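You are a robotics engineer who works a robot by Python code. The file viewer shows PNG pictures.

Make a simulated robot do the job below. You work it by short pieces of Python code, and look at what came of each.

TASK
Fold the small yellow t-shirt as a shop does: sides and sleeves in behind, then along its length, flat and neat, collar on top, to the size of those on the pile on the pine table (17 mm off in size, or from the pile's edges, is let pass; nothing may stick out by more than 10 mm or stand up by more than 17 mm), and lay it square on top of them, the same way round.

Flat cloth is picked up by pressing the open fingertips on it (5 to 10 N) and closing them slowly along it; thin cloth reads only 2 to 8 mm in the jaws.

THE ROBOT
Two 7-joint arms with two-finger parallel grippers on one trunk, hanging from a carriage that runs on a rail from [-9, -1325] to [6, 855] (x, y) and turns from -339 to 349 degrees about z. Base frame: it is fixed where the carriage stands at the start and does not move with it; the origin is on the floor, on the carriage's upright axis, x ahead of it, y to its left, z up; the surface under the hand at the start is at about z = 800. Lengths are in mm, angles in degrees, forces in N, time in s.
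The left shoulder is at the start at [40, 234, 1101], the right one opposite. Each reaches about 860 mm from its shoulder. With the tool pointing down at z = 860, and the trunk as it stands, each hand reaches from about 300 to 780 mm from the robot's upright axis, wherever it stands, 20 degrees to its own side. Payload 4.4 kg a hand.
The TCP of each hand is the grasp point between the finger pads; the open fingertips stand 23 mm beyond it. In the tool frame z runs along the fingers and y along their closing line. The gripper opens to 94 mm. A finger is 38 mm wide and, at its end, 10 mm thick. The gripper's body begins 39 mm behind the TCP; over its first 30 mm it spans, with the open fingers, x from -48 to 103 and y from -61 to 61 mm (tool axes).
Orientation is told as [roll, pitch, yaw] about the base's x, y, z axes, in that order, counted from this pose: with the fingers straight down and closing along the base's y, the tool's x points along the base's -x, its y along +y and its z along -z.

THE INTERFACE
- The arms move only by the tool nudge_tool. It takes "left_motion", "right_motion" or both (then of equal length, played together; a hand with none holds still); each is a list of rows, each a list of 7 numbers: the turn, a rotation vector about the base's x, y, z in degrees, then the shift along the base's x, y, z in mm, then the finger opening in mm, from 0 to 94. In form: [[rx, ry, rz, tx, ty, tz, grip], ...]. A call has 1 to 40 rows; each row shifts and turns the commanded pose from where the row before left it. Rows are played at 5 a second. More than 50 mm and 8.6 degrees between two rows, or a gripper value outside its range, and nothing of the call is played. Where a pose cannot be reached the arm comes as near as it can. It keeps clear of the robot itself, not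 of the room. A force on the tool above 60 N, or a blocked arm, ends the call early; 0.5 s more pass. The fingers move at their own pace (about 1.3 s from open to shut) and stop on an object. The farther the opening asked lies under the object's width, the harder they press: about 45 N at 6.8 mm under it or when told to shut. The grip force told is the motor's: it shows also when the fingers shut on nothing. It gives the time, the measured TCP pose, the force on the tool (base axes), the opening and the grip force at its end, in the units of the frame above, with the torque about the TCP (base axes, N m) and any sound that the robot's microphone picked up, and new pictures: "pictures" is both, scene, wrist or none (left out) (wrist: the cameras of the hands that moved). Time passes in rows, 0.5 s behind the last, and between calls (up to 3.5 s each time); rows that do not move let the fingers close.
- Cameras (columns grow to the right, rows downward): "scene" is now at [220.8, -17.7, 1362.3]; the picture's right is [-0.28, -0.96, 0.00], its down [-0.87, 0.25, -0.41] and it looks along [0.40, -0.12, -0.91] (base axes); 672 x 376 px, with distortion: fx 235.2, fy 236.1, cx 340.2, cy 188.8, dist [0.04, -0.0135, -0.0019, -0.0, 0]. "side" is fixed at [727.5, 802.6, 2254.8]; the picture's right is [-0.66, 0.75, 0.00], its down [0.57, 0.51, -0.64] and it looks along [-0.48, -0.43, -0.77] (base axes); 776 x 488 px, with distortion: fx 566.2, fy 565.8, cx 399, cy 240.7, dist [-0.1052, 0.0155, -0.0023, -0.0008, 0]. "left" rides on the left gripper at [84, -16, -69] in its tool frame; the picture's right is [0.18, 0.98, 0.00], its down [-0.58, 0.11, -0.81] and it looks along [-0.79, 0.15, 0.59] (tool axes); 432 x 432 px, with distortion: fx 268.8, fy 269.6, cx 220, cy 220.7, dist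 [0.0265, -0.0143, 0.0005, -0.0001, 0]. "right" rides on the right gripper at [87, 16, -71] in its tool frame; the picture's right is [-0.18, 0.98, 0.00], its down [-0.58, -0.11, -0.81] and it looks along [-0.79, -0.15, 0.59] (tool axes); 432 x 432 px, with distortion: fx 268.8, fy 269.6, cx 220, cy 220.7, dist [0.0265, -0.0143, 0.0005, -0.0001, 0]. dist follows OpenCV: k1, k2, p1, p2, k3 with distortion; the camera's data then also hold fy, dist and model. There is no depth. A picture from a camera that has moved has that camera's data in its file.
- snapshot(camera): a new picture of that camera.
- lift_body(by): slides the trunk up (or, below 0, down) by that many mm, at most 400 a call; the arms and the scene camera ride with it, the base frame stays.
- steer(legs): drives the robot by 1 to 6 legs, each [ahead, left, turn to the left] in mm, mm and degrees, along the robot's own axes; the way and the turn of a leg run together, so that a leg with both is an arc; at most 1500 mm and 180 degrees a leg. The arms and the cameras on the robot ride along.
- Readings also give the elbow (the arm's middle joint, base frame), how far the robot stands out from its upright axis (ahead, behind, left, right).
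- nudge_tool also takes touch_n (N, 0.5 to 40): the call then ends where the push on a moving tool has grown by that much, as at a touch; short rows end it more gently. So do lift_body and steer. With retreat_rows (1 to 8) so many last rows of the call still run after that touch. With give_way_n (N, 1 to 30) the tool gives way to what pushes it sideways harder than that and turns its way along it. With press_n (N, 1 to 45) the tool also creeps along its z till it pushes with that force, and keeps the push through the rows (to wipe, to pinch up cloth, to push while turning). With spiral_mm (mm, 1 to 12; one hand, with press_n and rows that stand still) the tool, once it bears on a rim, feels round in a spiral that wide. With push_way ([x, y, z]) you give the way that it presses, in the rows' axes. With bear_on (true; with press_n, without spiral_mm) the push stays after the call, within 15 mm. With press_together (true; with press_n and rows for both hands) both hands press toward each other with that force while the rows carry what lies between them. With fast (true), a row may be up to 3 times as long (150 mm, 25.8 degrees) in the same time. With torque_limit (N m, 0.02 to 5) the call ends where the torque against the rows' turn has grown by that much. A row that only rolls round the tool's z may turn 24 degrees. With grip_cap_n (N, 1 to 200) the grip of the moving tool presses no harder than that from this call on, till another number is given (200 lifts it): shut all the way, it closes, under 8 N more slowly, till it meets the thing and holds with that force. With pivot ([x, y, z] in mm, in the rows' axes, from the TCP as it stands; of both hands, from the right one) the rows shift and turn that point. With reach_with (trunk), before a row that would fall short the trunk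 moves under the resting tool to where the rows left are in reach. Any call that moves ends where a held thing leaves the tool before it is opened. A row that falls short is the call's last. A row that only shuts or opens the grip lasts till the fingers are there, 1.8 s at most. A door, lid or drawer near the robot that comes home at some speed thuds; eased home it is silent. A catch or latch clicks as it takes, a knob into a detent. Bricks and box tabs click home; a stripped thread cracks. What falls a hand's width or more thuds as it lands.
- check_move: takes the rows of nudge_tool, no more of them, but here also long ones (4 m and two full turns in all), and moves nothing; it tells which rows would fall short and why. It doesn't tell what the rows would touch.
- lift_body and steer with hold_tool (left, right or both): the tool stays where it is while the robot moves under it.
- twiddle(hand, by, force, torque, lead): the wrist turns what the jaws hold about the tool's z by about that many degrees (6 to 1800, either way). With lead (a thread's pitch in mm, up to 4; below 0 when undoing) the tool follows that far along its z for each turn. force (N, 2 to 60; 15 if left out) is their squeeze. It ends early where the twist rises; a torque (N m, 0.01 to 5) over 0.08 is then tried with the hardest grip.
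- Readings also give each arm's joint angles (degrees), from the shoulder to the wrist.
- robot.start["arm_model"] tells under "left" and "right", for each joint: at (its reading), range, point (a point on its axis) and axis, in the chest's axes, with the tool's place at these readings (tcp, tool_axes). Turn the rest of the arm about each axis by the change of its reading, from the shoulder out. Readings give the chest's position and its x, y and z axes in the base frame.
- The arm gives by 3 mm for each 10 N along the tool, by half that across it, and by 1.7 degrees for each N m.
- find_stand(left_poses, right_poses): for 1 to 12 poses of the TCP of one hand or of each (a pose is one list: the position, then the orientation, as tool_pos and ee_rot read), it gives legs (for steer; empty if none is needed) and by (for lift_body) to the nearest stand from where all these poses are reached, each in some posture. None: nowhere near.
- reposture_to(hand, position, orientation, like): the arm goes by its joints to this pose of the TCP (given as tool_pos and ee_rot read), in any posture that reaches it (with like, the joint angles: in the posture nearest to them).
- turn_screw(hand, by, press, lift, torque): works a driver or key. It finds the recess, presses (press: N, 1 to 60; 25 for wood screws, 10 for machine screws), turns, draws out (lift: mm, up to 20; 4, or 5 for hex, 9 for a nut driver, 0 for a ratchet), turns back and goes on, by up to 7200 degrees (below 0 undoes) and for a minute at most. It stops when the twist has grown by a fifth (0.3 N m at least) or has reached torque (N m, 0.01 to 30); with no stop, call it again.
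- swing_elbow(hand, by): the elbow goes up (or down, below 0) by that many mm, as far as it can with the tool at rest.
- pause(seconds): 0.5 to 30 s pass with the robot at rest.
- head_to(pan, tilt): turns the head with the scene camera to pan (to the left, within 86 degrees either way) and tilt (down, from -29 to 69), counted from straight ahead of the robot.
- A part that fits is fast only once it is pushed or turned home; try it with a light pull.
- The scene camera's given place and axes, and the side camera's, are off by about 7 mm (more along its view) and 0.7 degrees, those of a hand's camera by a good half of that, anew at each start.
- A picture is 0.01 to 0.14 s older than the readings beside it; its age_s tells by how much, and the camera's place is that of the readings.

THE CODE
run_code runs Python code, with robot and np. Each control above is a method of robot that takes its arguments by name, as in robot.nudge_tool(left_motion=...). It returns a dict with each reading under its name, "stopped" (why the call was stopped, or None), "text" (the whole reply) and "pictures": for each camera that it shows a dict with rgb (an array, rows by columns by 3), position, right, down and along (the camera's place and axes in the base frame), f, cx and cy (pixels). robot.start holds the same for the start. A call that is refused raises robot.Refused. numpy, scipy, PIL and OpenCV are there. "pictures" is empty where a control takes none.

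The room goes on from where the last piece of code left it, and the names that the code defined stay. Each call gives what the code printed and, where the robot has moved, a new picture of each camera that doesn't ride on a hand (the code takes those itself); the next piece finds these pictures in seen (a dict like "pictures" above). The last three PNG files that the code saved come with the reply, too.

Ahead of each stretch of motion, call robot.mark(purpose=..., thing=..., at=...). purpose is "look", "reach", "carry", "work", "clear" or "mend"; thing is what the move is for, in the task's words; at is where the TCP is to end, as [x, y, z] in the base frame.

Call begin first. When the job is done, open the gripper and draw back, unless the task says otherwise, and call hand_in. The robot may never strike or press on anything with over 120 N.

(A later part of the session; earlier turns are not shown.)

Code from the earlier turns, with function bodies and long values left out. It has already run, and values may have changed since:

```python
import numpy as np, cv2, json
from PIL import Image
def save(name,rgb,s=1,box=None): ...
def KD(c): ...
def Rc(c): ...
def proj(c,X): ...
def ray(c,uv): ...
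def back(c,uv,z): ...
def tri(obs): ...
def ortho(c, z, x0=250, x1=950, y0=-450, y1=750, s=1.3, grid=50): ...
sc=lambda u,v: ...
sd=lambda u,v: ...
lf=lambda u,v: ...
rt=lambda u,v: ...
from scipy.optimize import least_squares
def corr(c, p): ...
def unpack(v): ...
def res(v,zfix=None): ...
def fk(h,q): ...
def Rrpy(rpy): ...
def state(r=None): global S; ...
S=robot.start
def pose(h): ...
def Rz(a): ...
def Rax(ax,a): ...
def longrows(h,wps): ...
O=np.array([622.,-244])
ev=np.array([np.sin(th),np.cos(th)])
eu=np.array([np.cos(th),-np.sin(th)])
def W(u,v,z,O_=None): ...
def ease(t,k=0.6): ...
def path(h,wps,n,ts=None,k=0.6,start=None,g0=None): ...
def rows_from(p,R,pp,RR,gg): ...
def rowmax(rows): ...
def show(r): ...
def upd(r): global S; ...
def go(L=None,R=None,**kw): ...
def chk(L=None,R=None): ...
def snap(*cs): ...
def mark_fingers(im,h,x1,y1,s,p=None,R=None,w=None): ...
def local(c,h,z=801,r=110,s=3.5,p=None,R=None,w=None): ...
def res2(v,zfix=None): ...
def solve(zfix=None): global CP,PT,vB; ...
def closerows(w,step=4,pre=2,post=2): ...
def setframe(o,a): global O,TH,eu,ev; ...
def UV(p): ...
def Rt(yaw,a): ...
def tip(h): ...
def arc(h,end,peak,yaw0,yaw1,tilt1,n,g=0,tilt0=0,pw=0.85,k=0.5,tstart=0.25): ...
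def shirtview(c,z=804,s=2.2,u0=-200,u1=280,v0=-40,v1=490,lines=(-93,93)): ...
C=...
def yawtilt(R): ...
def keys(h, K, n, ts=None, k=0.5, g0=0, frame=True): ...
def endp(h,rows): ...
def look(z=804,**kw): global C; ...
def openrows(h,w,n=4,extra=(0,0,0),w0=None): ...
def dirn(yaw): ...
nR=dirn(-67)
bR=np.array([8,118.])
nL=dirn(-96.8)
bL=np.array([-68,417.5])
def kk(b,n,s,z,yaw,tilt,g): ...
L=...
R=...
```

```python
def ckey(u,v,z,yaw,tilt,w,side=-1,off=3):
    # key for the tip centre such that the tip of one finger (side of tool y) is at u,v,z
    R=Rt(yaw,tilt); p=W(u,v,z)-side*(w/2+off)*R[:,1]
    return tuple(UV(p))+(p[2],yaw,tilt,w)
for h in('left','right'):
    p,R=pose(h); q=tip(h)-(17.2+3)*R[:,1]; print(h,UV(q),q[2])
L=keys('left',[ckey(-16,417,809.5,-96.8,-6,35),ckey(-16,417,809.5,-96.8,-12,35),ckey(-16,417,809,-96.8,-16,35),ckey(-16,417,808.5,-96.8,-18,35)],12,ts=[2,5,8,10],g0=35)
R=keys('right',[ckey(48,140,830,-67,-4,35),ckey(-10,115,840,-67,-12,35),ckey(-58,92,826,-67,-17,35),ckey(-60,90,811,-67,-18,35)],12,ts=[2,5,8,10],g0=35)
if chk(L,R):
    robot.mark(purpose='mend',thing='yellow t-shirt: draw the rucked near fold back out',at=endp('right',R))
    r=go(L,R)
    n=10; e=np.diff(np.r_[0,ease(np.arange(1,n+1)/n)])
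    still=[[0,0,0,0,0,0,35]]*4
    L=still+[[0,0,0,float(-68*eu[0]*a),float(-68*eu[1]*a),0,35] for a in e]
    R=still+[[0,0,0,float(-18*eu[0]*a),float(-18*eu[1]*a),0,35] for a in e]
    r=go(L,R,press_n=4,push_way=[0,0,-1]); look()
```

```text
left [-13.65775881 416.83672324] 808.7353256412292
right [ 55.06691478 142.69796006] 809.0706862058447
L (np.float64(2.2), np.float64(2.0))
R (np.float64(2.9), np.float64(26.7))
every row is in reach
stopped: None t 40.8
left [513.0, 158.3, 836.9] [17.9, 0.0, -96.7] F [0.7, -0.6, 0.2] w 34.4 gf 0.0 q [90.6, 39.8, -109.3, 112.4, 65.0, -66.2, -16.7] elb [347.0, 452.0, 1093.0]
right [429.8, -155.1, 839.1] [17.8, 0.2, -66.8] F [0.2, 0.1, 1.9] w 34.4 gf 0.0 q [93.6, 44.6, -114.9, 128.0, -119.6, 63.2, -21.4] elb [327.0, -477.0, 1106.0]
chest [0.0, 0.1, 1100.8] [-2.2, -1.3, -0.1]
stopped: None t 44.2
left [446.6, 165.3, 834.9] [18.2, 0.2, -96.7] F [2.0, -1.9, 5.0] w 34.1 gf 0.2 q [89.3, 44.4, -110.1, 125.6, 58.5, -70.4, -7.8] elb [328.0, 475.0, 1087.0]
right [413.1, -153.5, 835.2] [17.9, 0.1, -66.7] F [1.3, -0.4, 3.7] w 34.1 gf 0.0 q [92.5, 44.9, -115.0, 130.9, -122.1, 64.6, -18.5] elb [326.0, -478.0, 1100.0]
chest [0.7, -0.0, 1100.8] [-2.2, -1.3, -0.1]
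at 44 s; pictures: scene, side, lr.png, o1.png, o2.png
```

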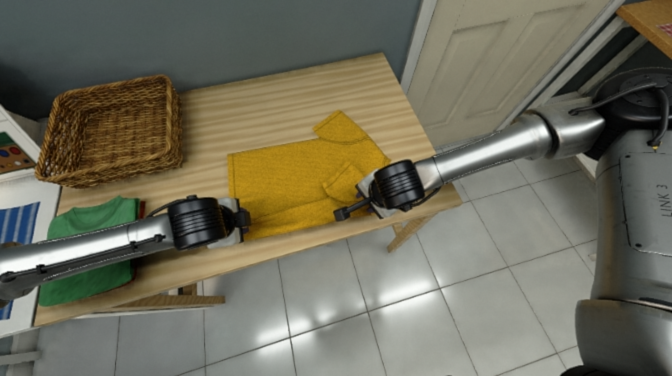

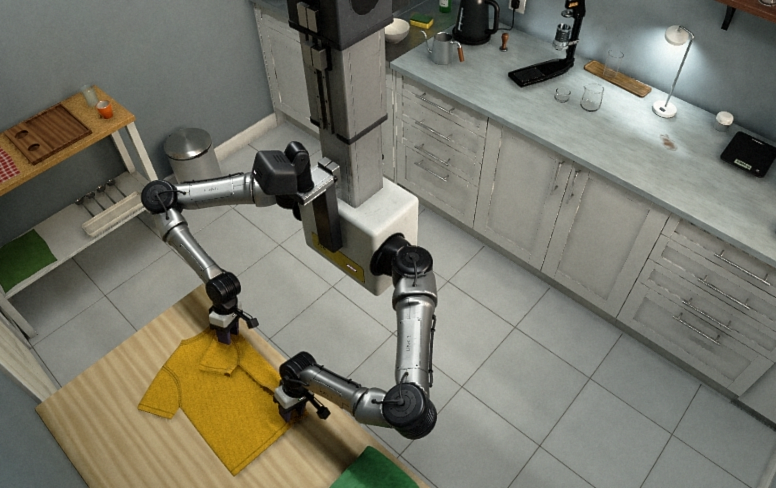

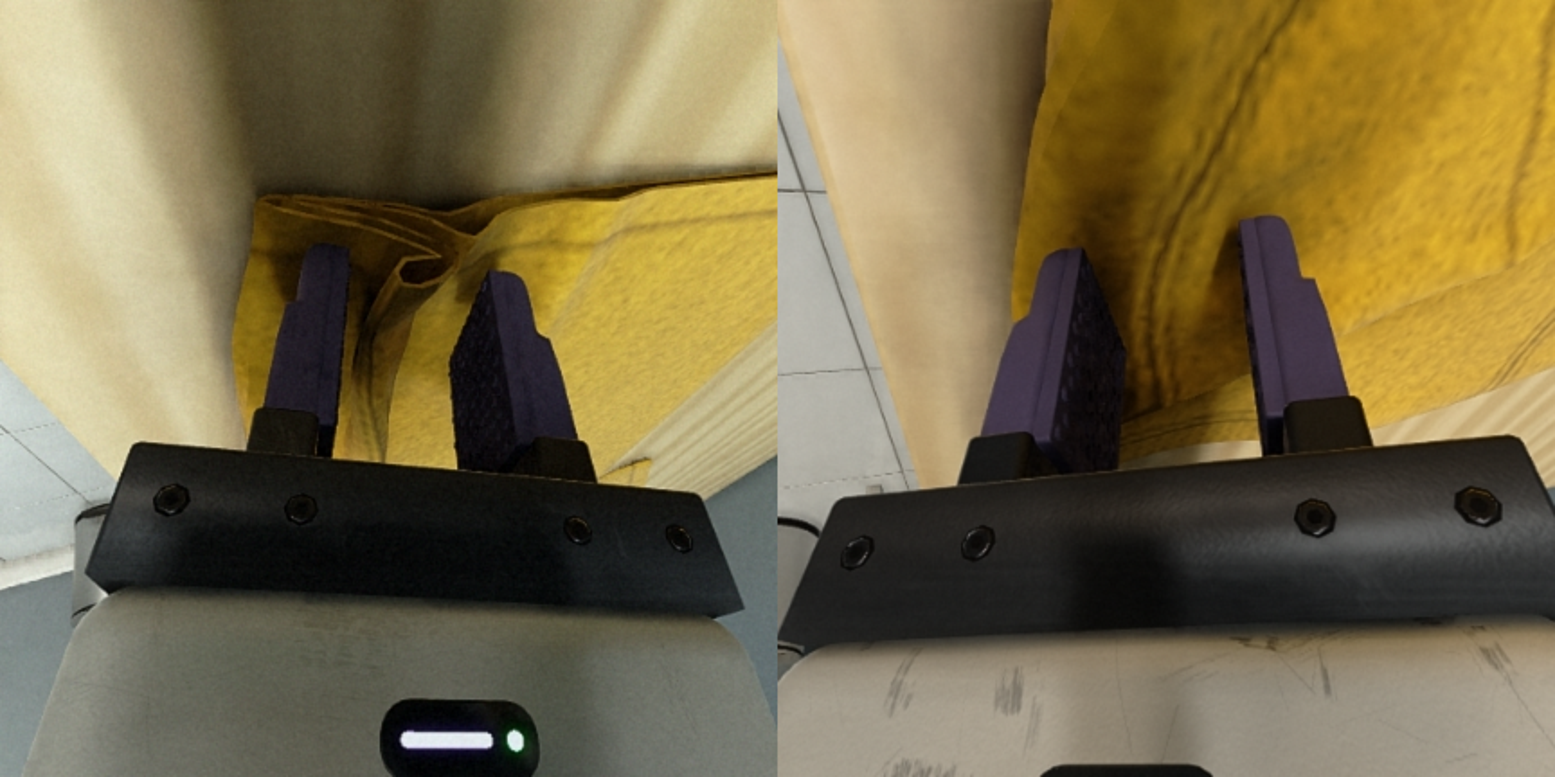

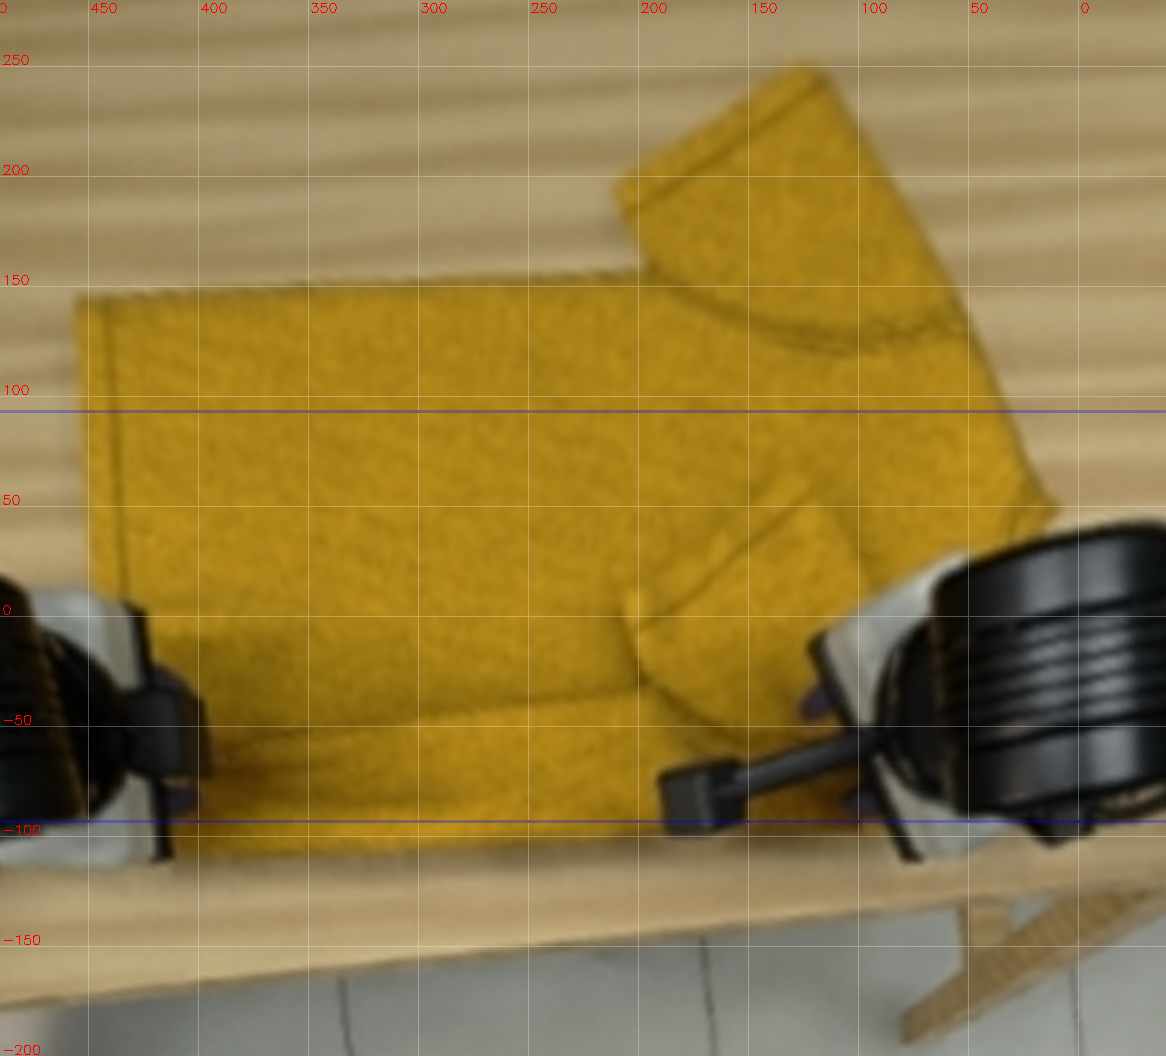

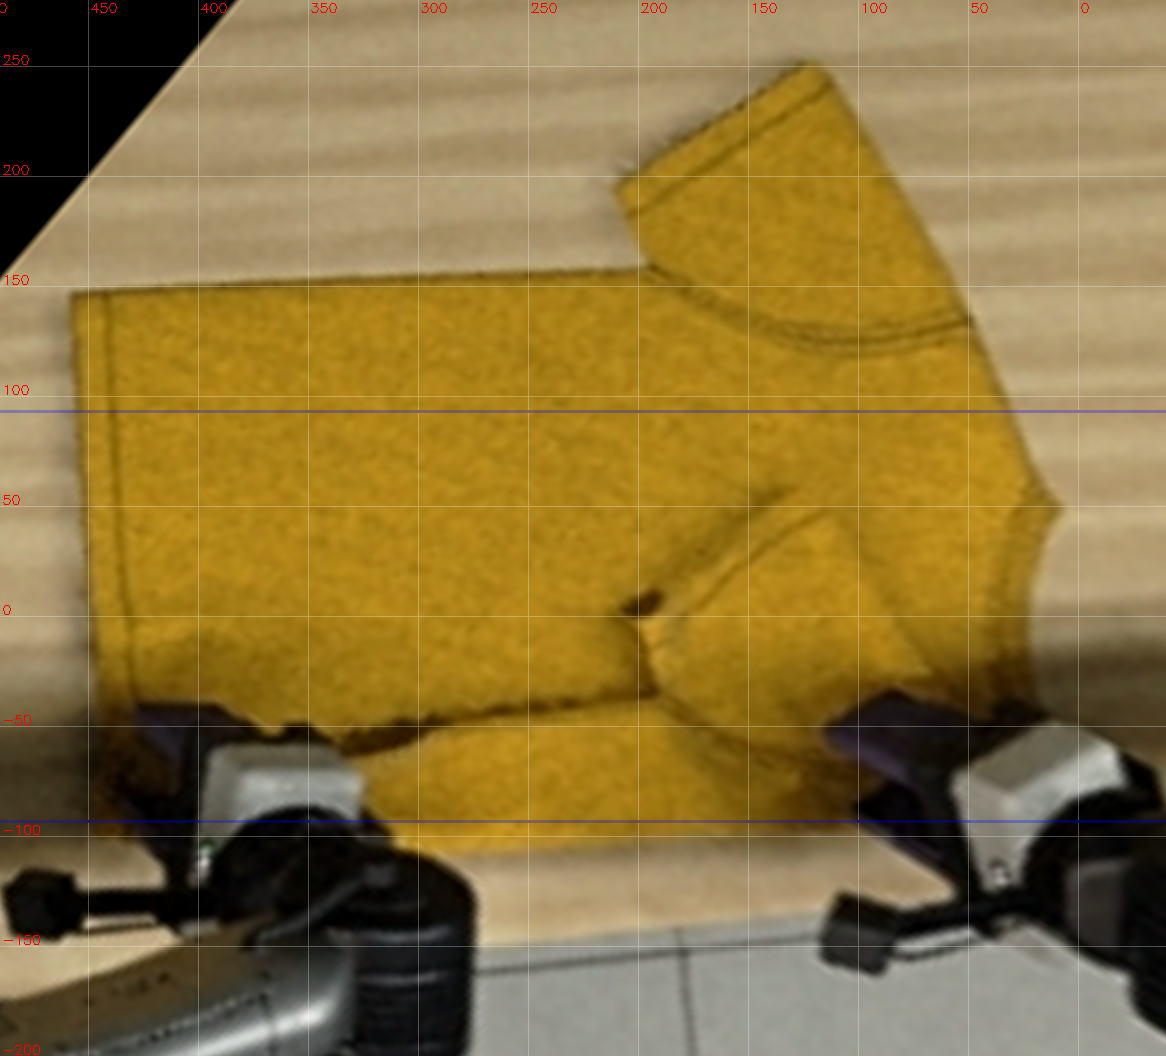

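```python
def refit(loc,meas):
    loc=np.array(loc,float); Wp=np.array([W(u,v,0)[:2] for u,v in meas])
    def f(p):
        t=np.radians(p[2]); return (p[:2]+loc[:,:1]*[np.cos(t),-np.sin(t)]+loc[:,1:]*[np.sin(t),np.cos(t)]-Wp).ravel()
    s=least_squares(f,np.r_[O,TH]); print(s.x,np.round(s.fun,1)); setframe(s.x[:2],s.x[2])
refit([(164.5,446),(54.5,1),(167.5,184),(260,109),(206,198)],[(146,457),(49,8),(157,195),(252,121),(195,211)])
yw=-90-TH
gl=(164.5-4-16,446-24); 
nF=np.array([0.857,0.514]); cuff=np.array([-0.514,0.857]); gr=np.array([260,109])+cuff*40-nF*(4+16)
ywR=yw+31
aL=UV(tip('left')); aR=UV(tip('right'))
L=keys('left',[(aL[0],aL[1],832,yw,-15,34),(40,421,862,yw,-7,32),(gl[0],gl[1],850,yw,0,32)],16,ts=[3,8.5,14],g0=34)
R=keys('right',[(aR[0],aR[1],832,-66,-15,34),(80,118,866,-65,-7,32),(gr[0],gr[1],850,ywR,0,32)],16,ts=[3,8.5,14],g0=34)
if chk(L,R):
    robot.mark(purpose='reach',thing='yellow t-shirt: far hem corner and far sleeve',at=list(W(*gr,826)))
    r=go(L,R); look()
    Image.fromarray(np.hstack([local(C[h],h,802) for h in('left','right')])).save('o2.png')
```

```text
[ 462.58413924 -250.02882937    5.12721138] [ 0.2 -0.5  0.4  0.5 -0.1 -0.3 -0.3  1.5 -0.2 -1.2]
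L (np.float64(1.7), np.float64(24.6))
R (np.float64(1.8), np.float64(37.2))
every row is in reach
stopped: None t 47.9
left [642.1, 158.2, 871.2] [0.1, -0.1, -95.4] F [2.0, 0.0, 0.2] w 31.3 gf 0.0 q [90.0, 24.5, -102.0, 69.8, 94.2, -78.6, -50.5] elb [393.0, 362.0, 1095.0]
right [694.6, -136.9, 871.7] [0.0, 0.1, -64.4] F [-0.4, 0.2, 0.3] w 31.3 gf 0.1 q [89.9, 13.1, -105.4, 48.0, -79.5, 78.5, -81.7] elb [412.0, -290.0, 1093.0]
chest [0.0, 0.0, 1101.6] [-2.2, -1.3, -0.1]
at 48 s; pictures: scene, side, lr.png, o1.png, o2.png
```

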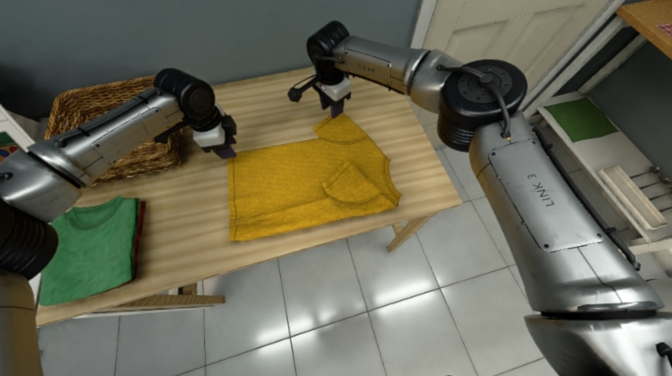

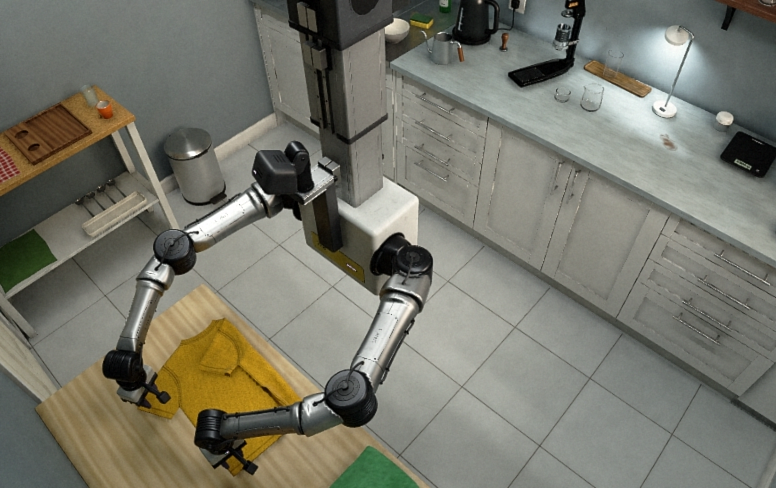

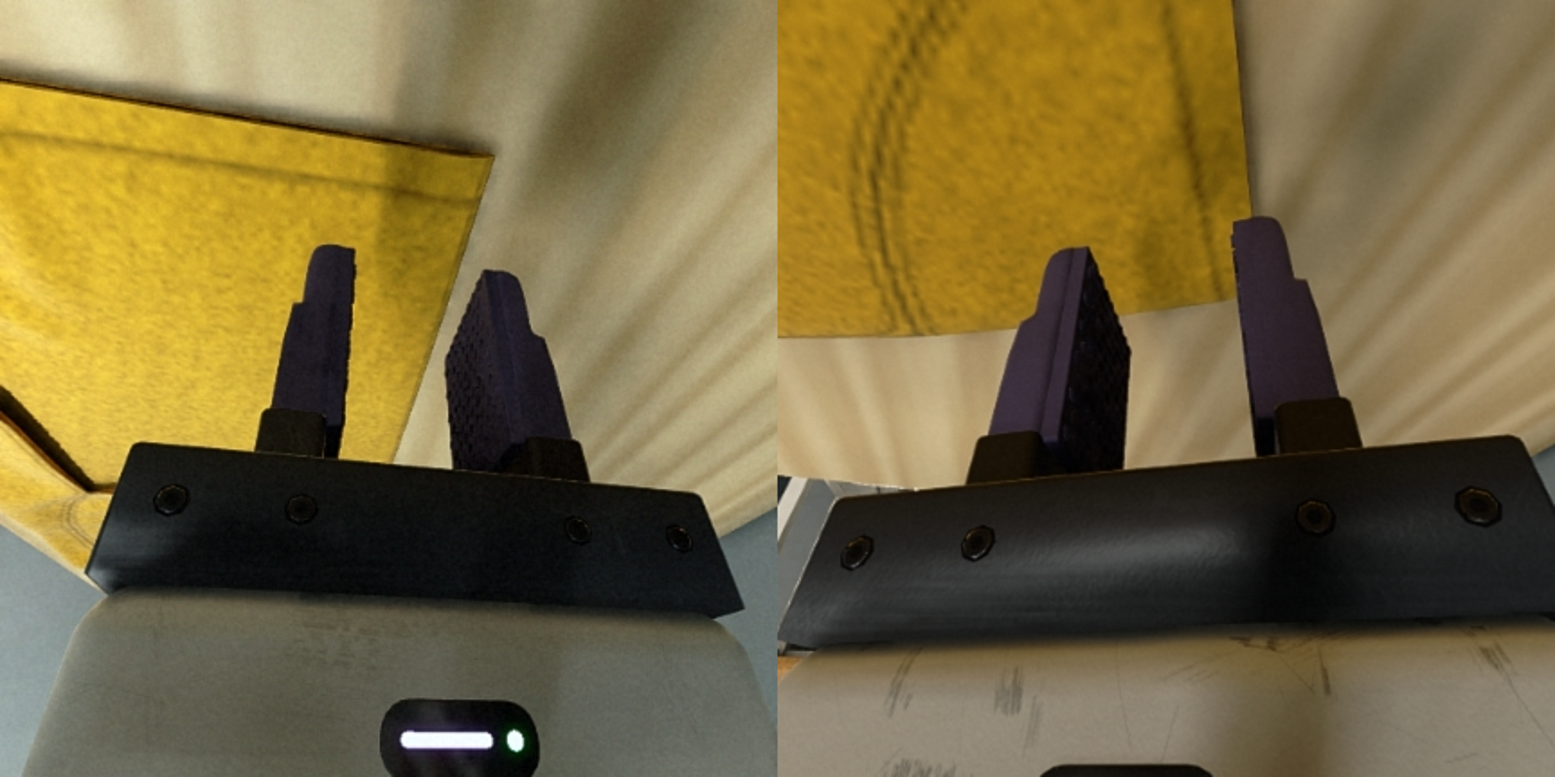

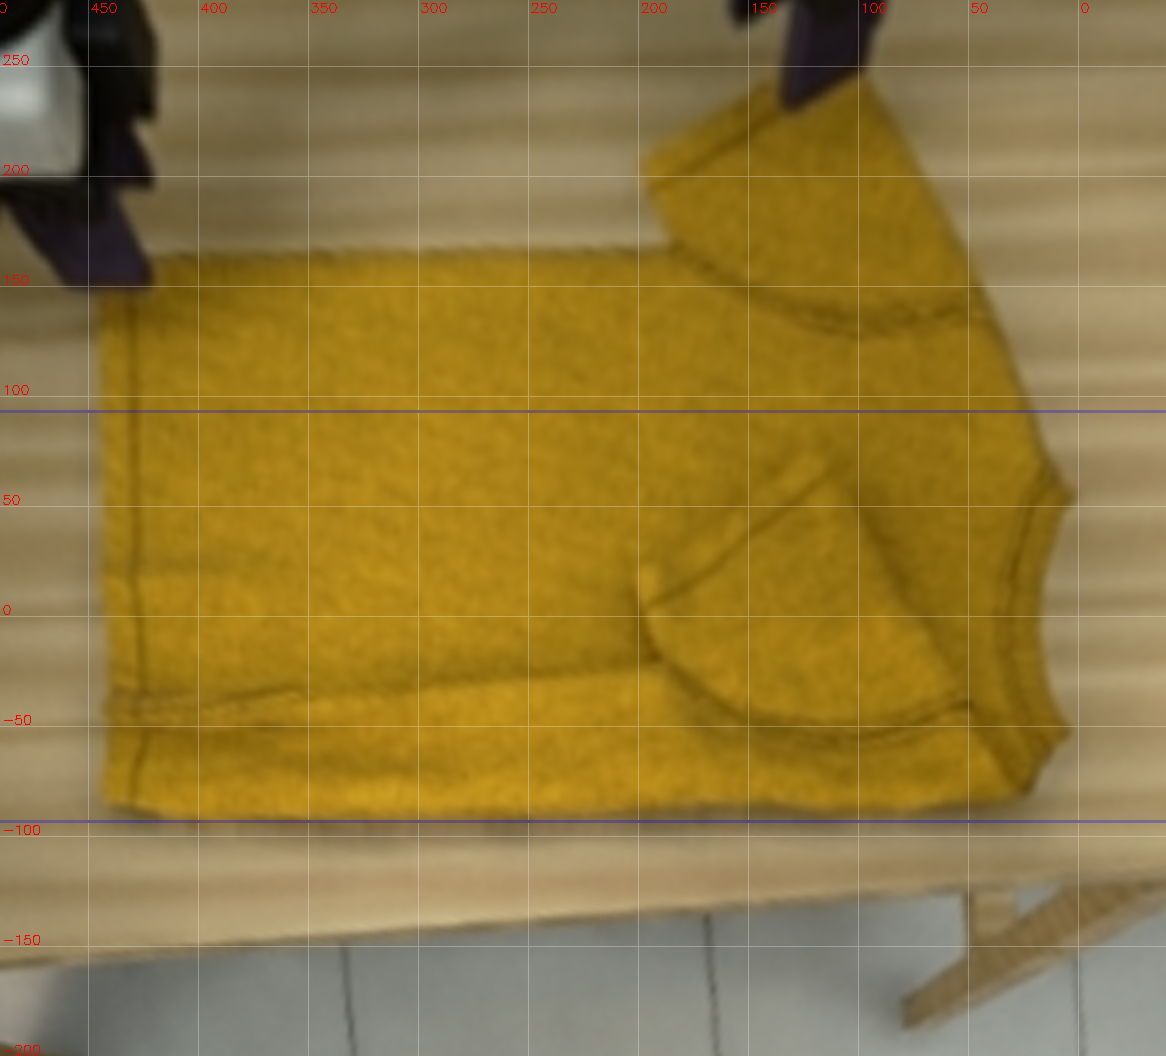

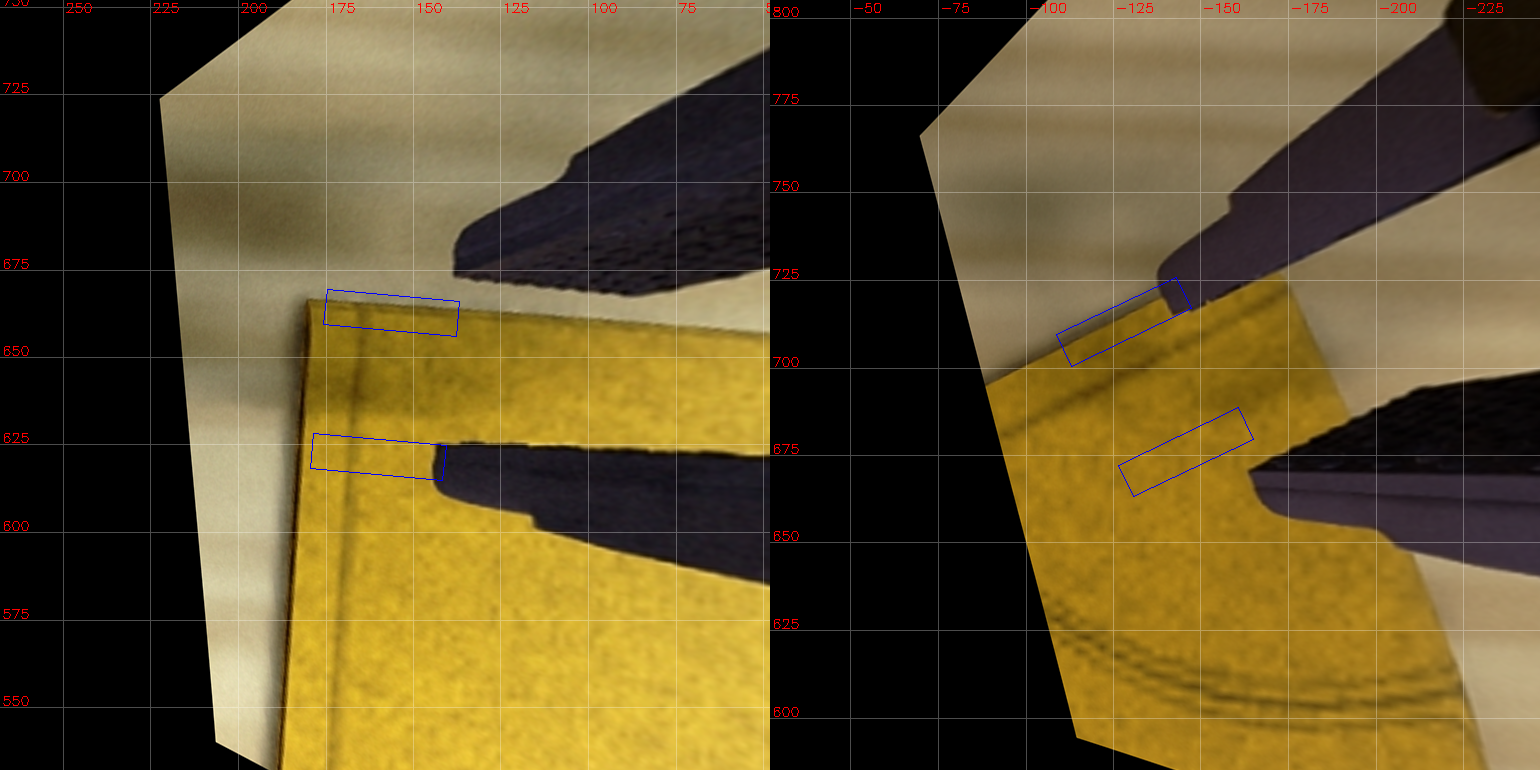

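```python
a=UV(tip('left')); b=UV(tip('right'))+2*nF
L=keys('left',[(a[0]+3,a[1],806.5,yw,0,32)],5,g0=32)
R=keys('right',[(b[0],b[1],806.5,ywR,0,32)],5,g0=32)
robot.mark(purpose='reach',thing='yellow t-shirt: far hem corner and far sleeve',at=endp('right',R))
r=go(L,R)
c=closerows(32,pre=6)
r=go(c,c,press_n=8); look()
print(UV(tip('left')),UV(tip('right')))
```

```text
stopped: None t 49.4
left [646.1, 157.1, 829.2] [-0.2, 0.0, -95.0] F [-1.0, -0.7, 2.9] w 31.3 gf 0.1 q [86.8, 22.6, -104.0, 66.0, 93.6, -75.0, -51.7] elb [396.0, 350.0, 1074.0]
right [696.6, -136.5, 829.6] [0.1, 0.0, -64.1] F [1.3, -0.5, 1.4] w 31.3 gf 0.1 q [86.0, 11.3, -105.8, 43.9, -80.6, 75.6, -83.9] elb [412.0, -278.0, 1067.0]
chest [-0.1, 0.0, 1101.9] [-2.2, -1.3, -0.1]
stopped: None t 53.4
left [647.1, 157.8, 825.7] [-0.1, 0.1, -94.9] F [-1.4, -1.6, 6.5] w 4.0 gf 45.2 q [86.3, 22.7, -103.9, 66.0, 93.2, -74.8, -51.5] elb [396.0, 351.0, 1072.0]
right [698.0, -136.1, 826.0] [0.4, 0.0, -64.0] F [0.8, 0.5, 7.5] w 4.3 gf 27.4 q [85.6, 11.3, -105.8, 43.9, -80.9, 75.0, -84.0] elb [411.0, -278.0, 1065.0]
chest [1.0, 0.0, 1101.8] [-2.2, -1.3, -0.1]
[147.29068689 422.72667171] [224.42983414 134.59446246]
at 53 s; pictures: scene, side, lr.png, o1.png, o2.png
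```

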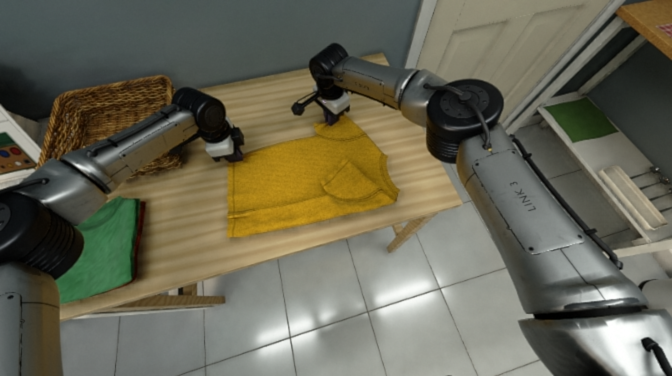

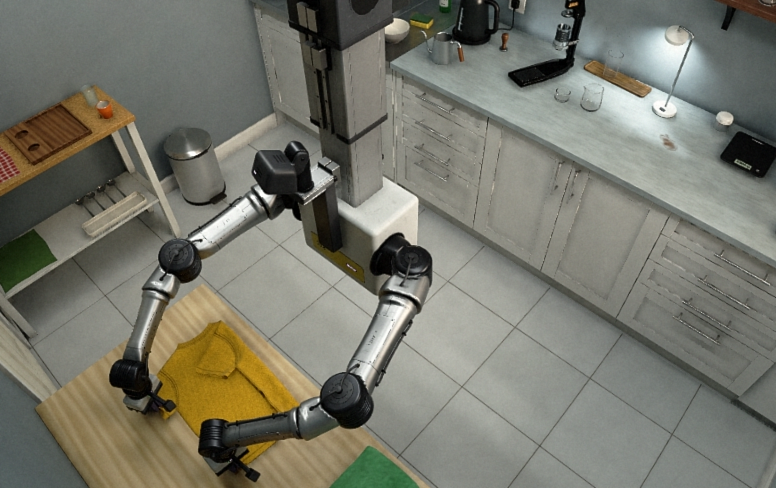

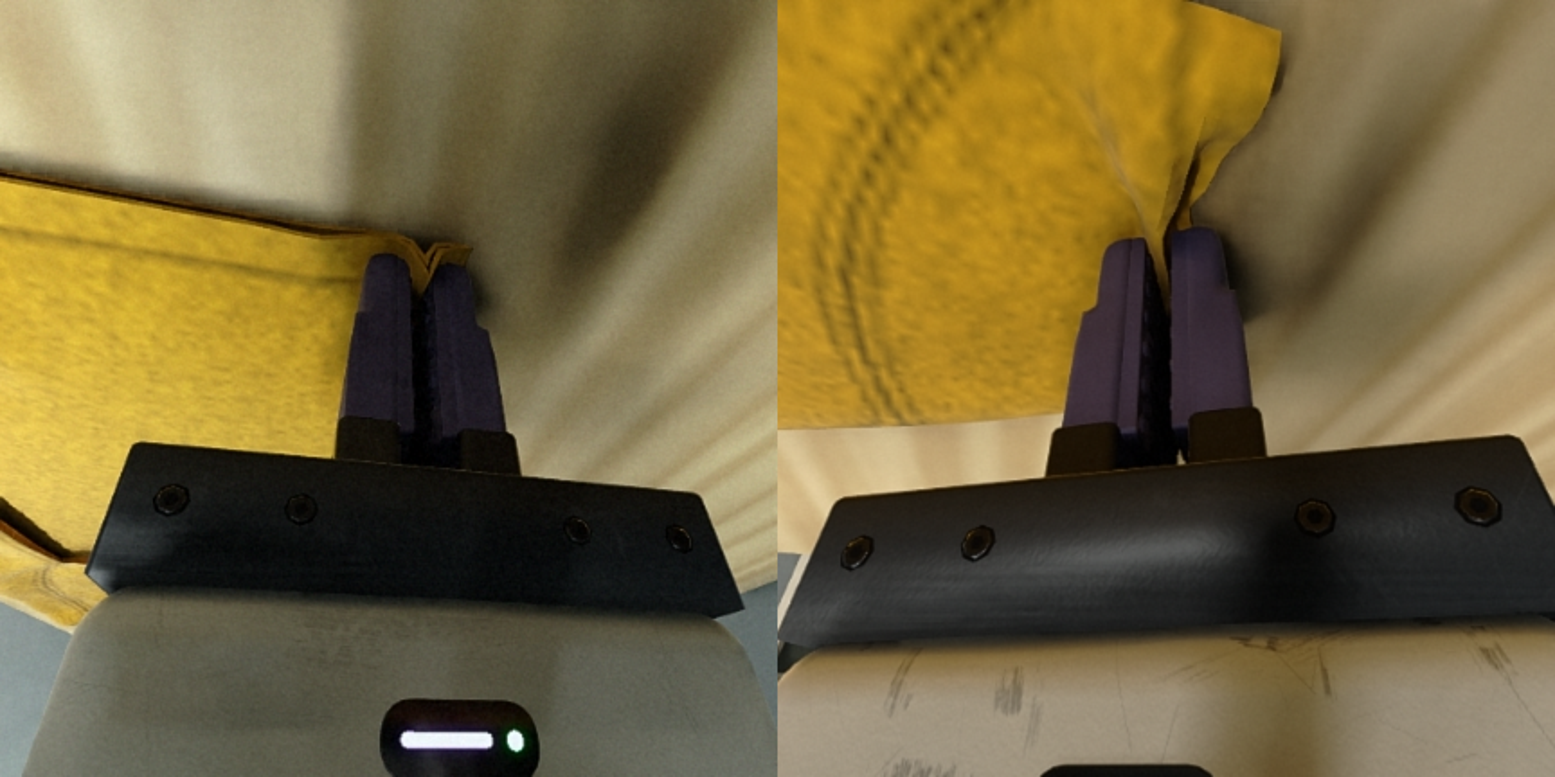

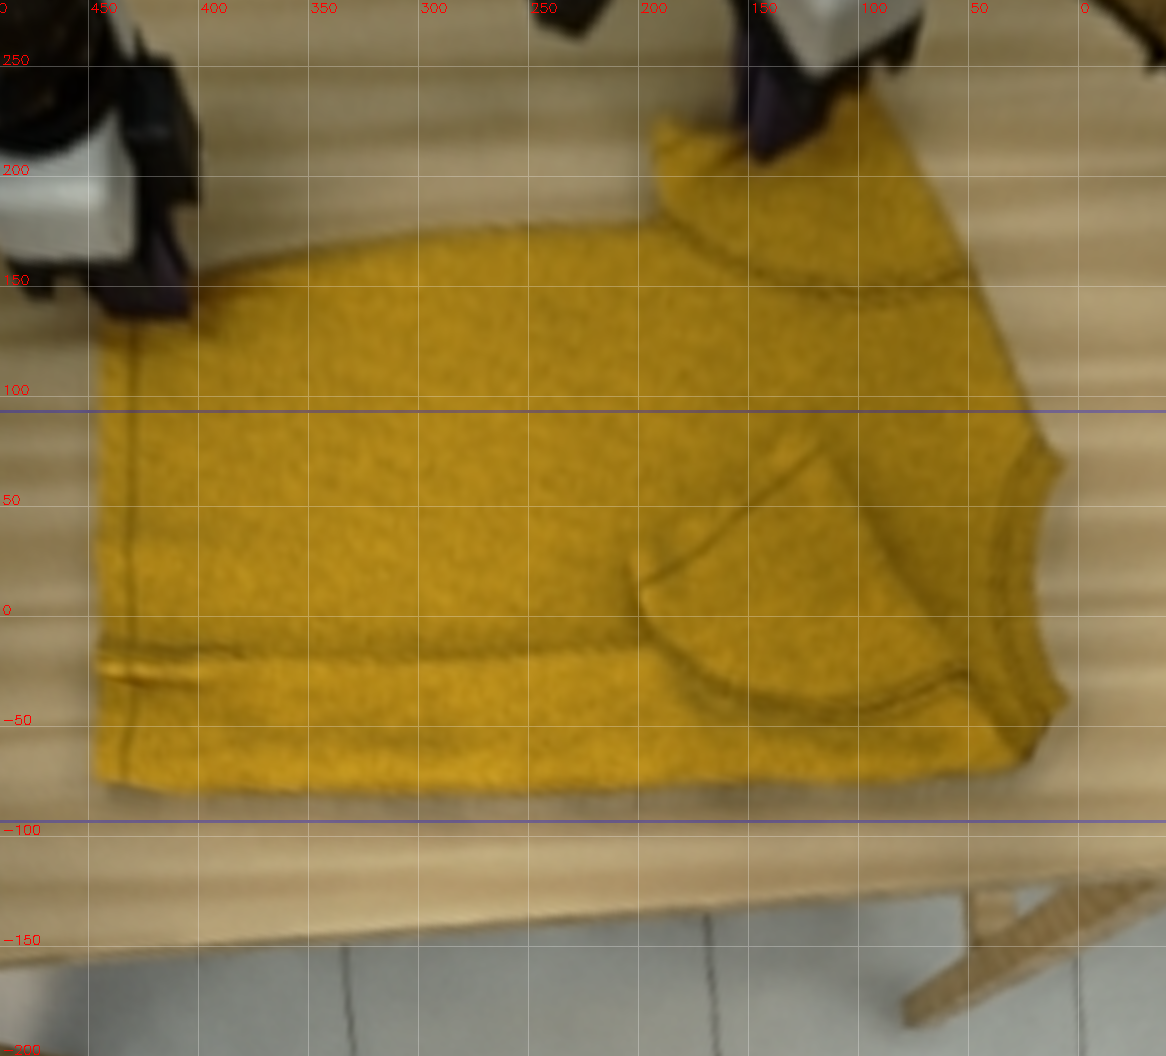

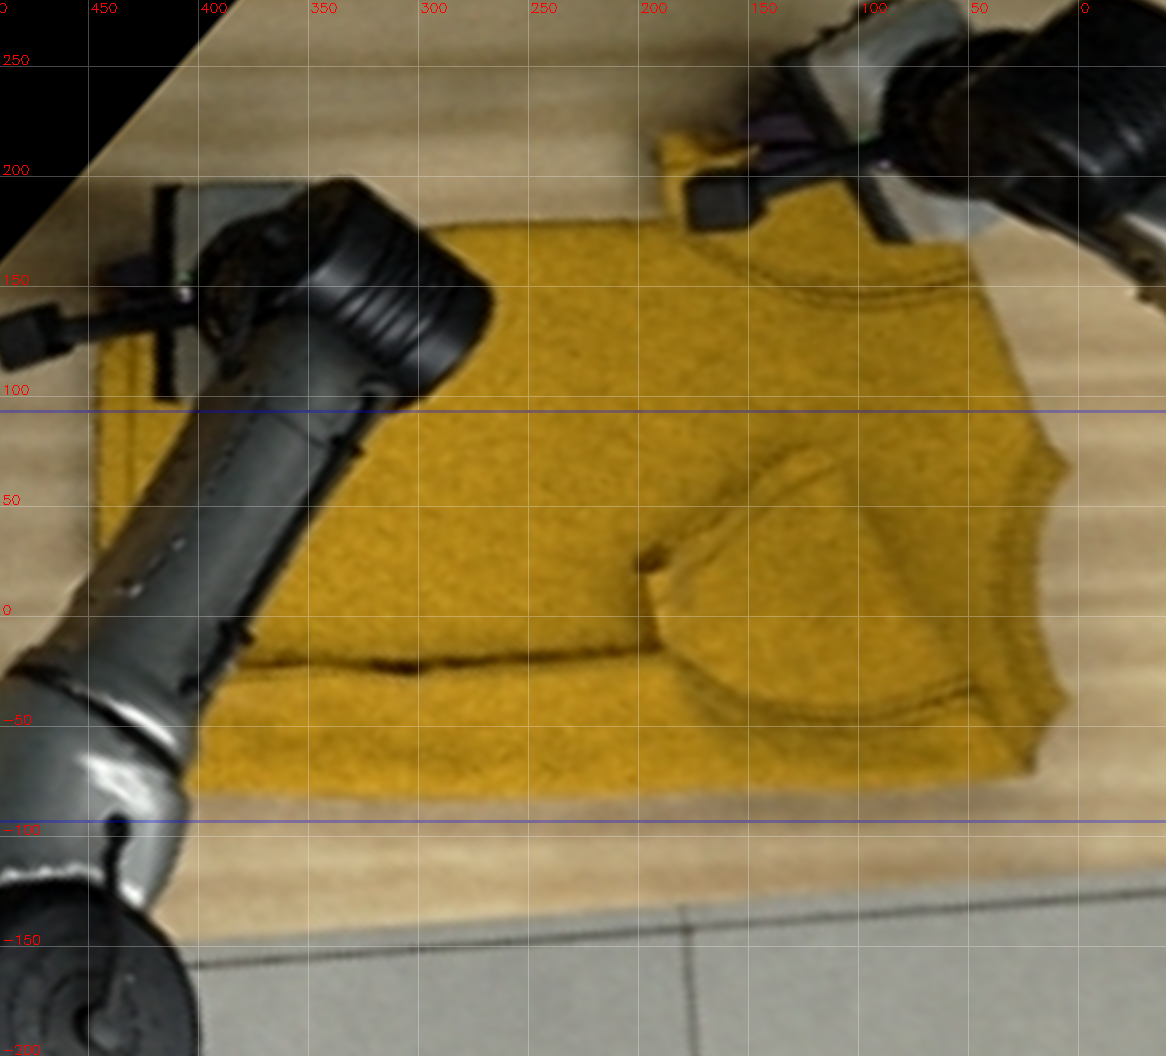

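```python
setframe(O+14*eu+3*ev,TH)
a=UV(tip('left')); b=UV(tip('right')); print(a,b)
ts=[.1,.3,.52,.72,.87,1]
L=keys('left',[(129,a[1],813,yw,0,0),(113,a[1],825,yw,-5,0),(97,a[1],830,yw,-15,0),(82,a[1],827,yw,-27,0),(71,a[1],821,yw,-36,0),(63,a[1],813,yw,-40,0)],24,ts=ts)
R=keys('right',[(196,b[1],824,-67,0,0),(145,b[1],849,-80,-5,0),(96,b[1],855,-95,-15,0),(53,b[1],846,-109,-27,0),(23,b[1],833,-119,-36,0),(-4,b[1],818,-126,-40,0)],24,ts=ts)
if chk(L,R):
    robot.mark(purpose='work',thing='yellow t-shirt: fold the far side and sleeve in',at=endp('right',R))
    r=go(L,R); look(u0=-160,u1=200,s=2.6)
```

```text
[133.29068689 419.72667171] [210.42983414 131.59446246]
L (np.float64(3.2), np.float64(5.3))
R (np.float64(4.9), np.float64(14.4))
every row is in reach
stopped: None t 58.5
left [561.9, 165.7, 828.6] [39.8, -0.1, -95.2] F [2.7, -1.5, 2.8] w 4.0 gf 45.5 q [86.4, 41.1, -109.6, 111.8, 36.3, -61.2, -4.0] elb [340.0, 458.0, 1066.0]
right [471.3, -107.6, 832.2] [39.8, -0.3, -126.2] F [0.9, -1.6, 3.6] w 4.3 gf 27.0 q [94.1, 20.0, -119.2, 117.5, -126.8, 93.8, 50.4] elb [401.0, -337.0, 1106.0]
chest [0.3, 0.3, 1095.3] [-2.2, -1.3, -0.1]
at 59 s; pictures: scene, side, lr.png, o1.png, o2.png
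```

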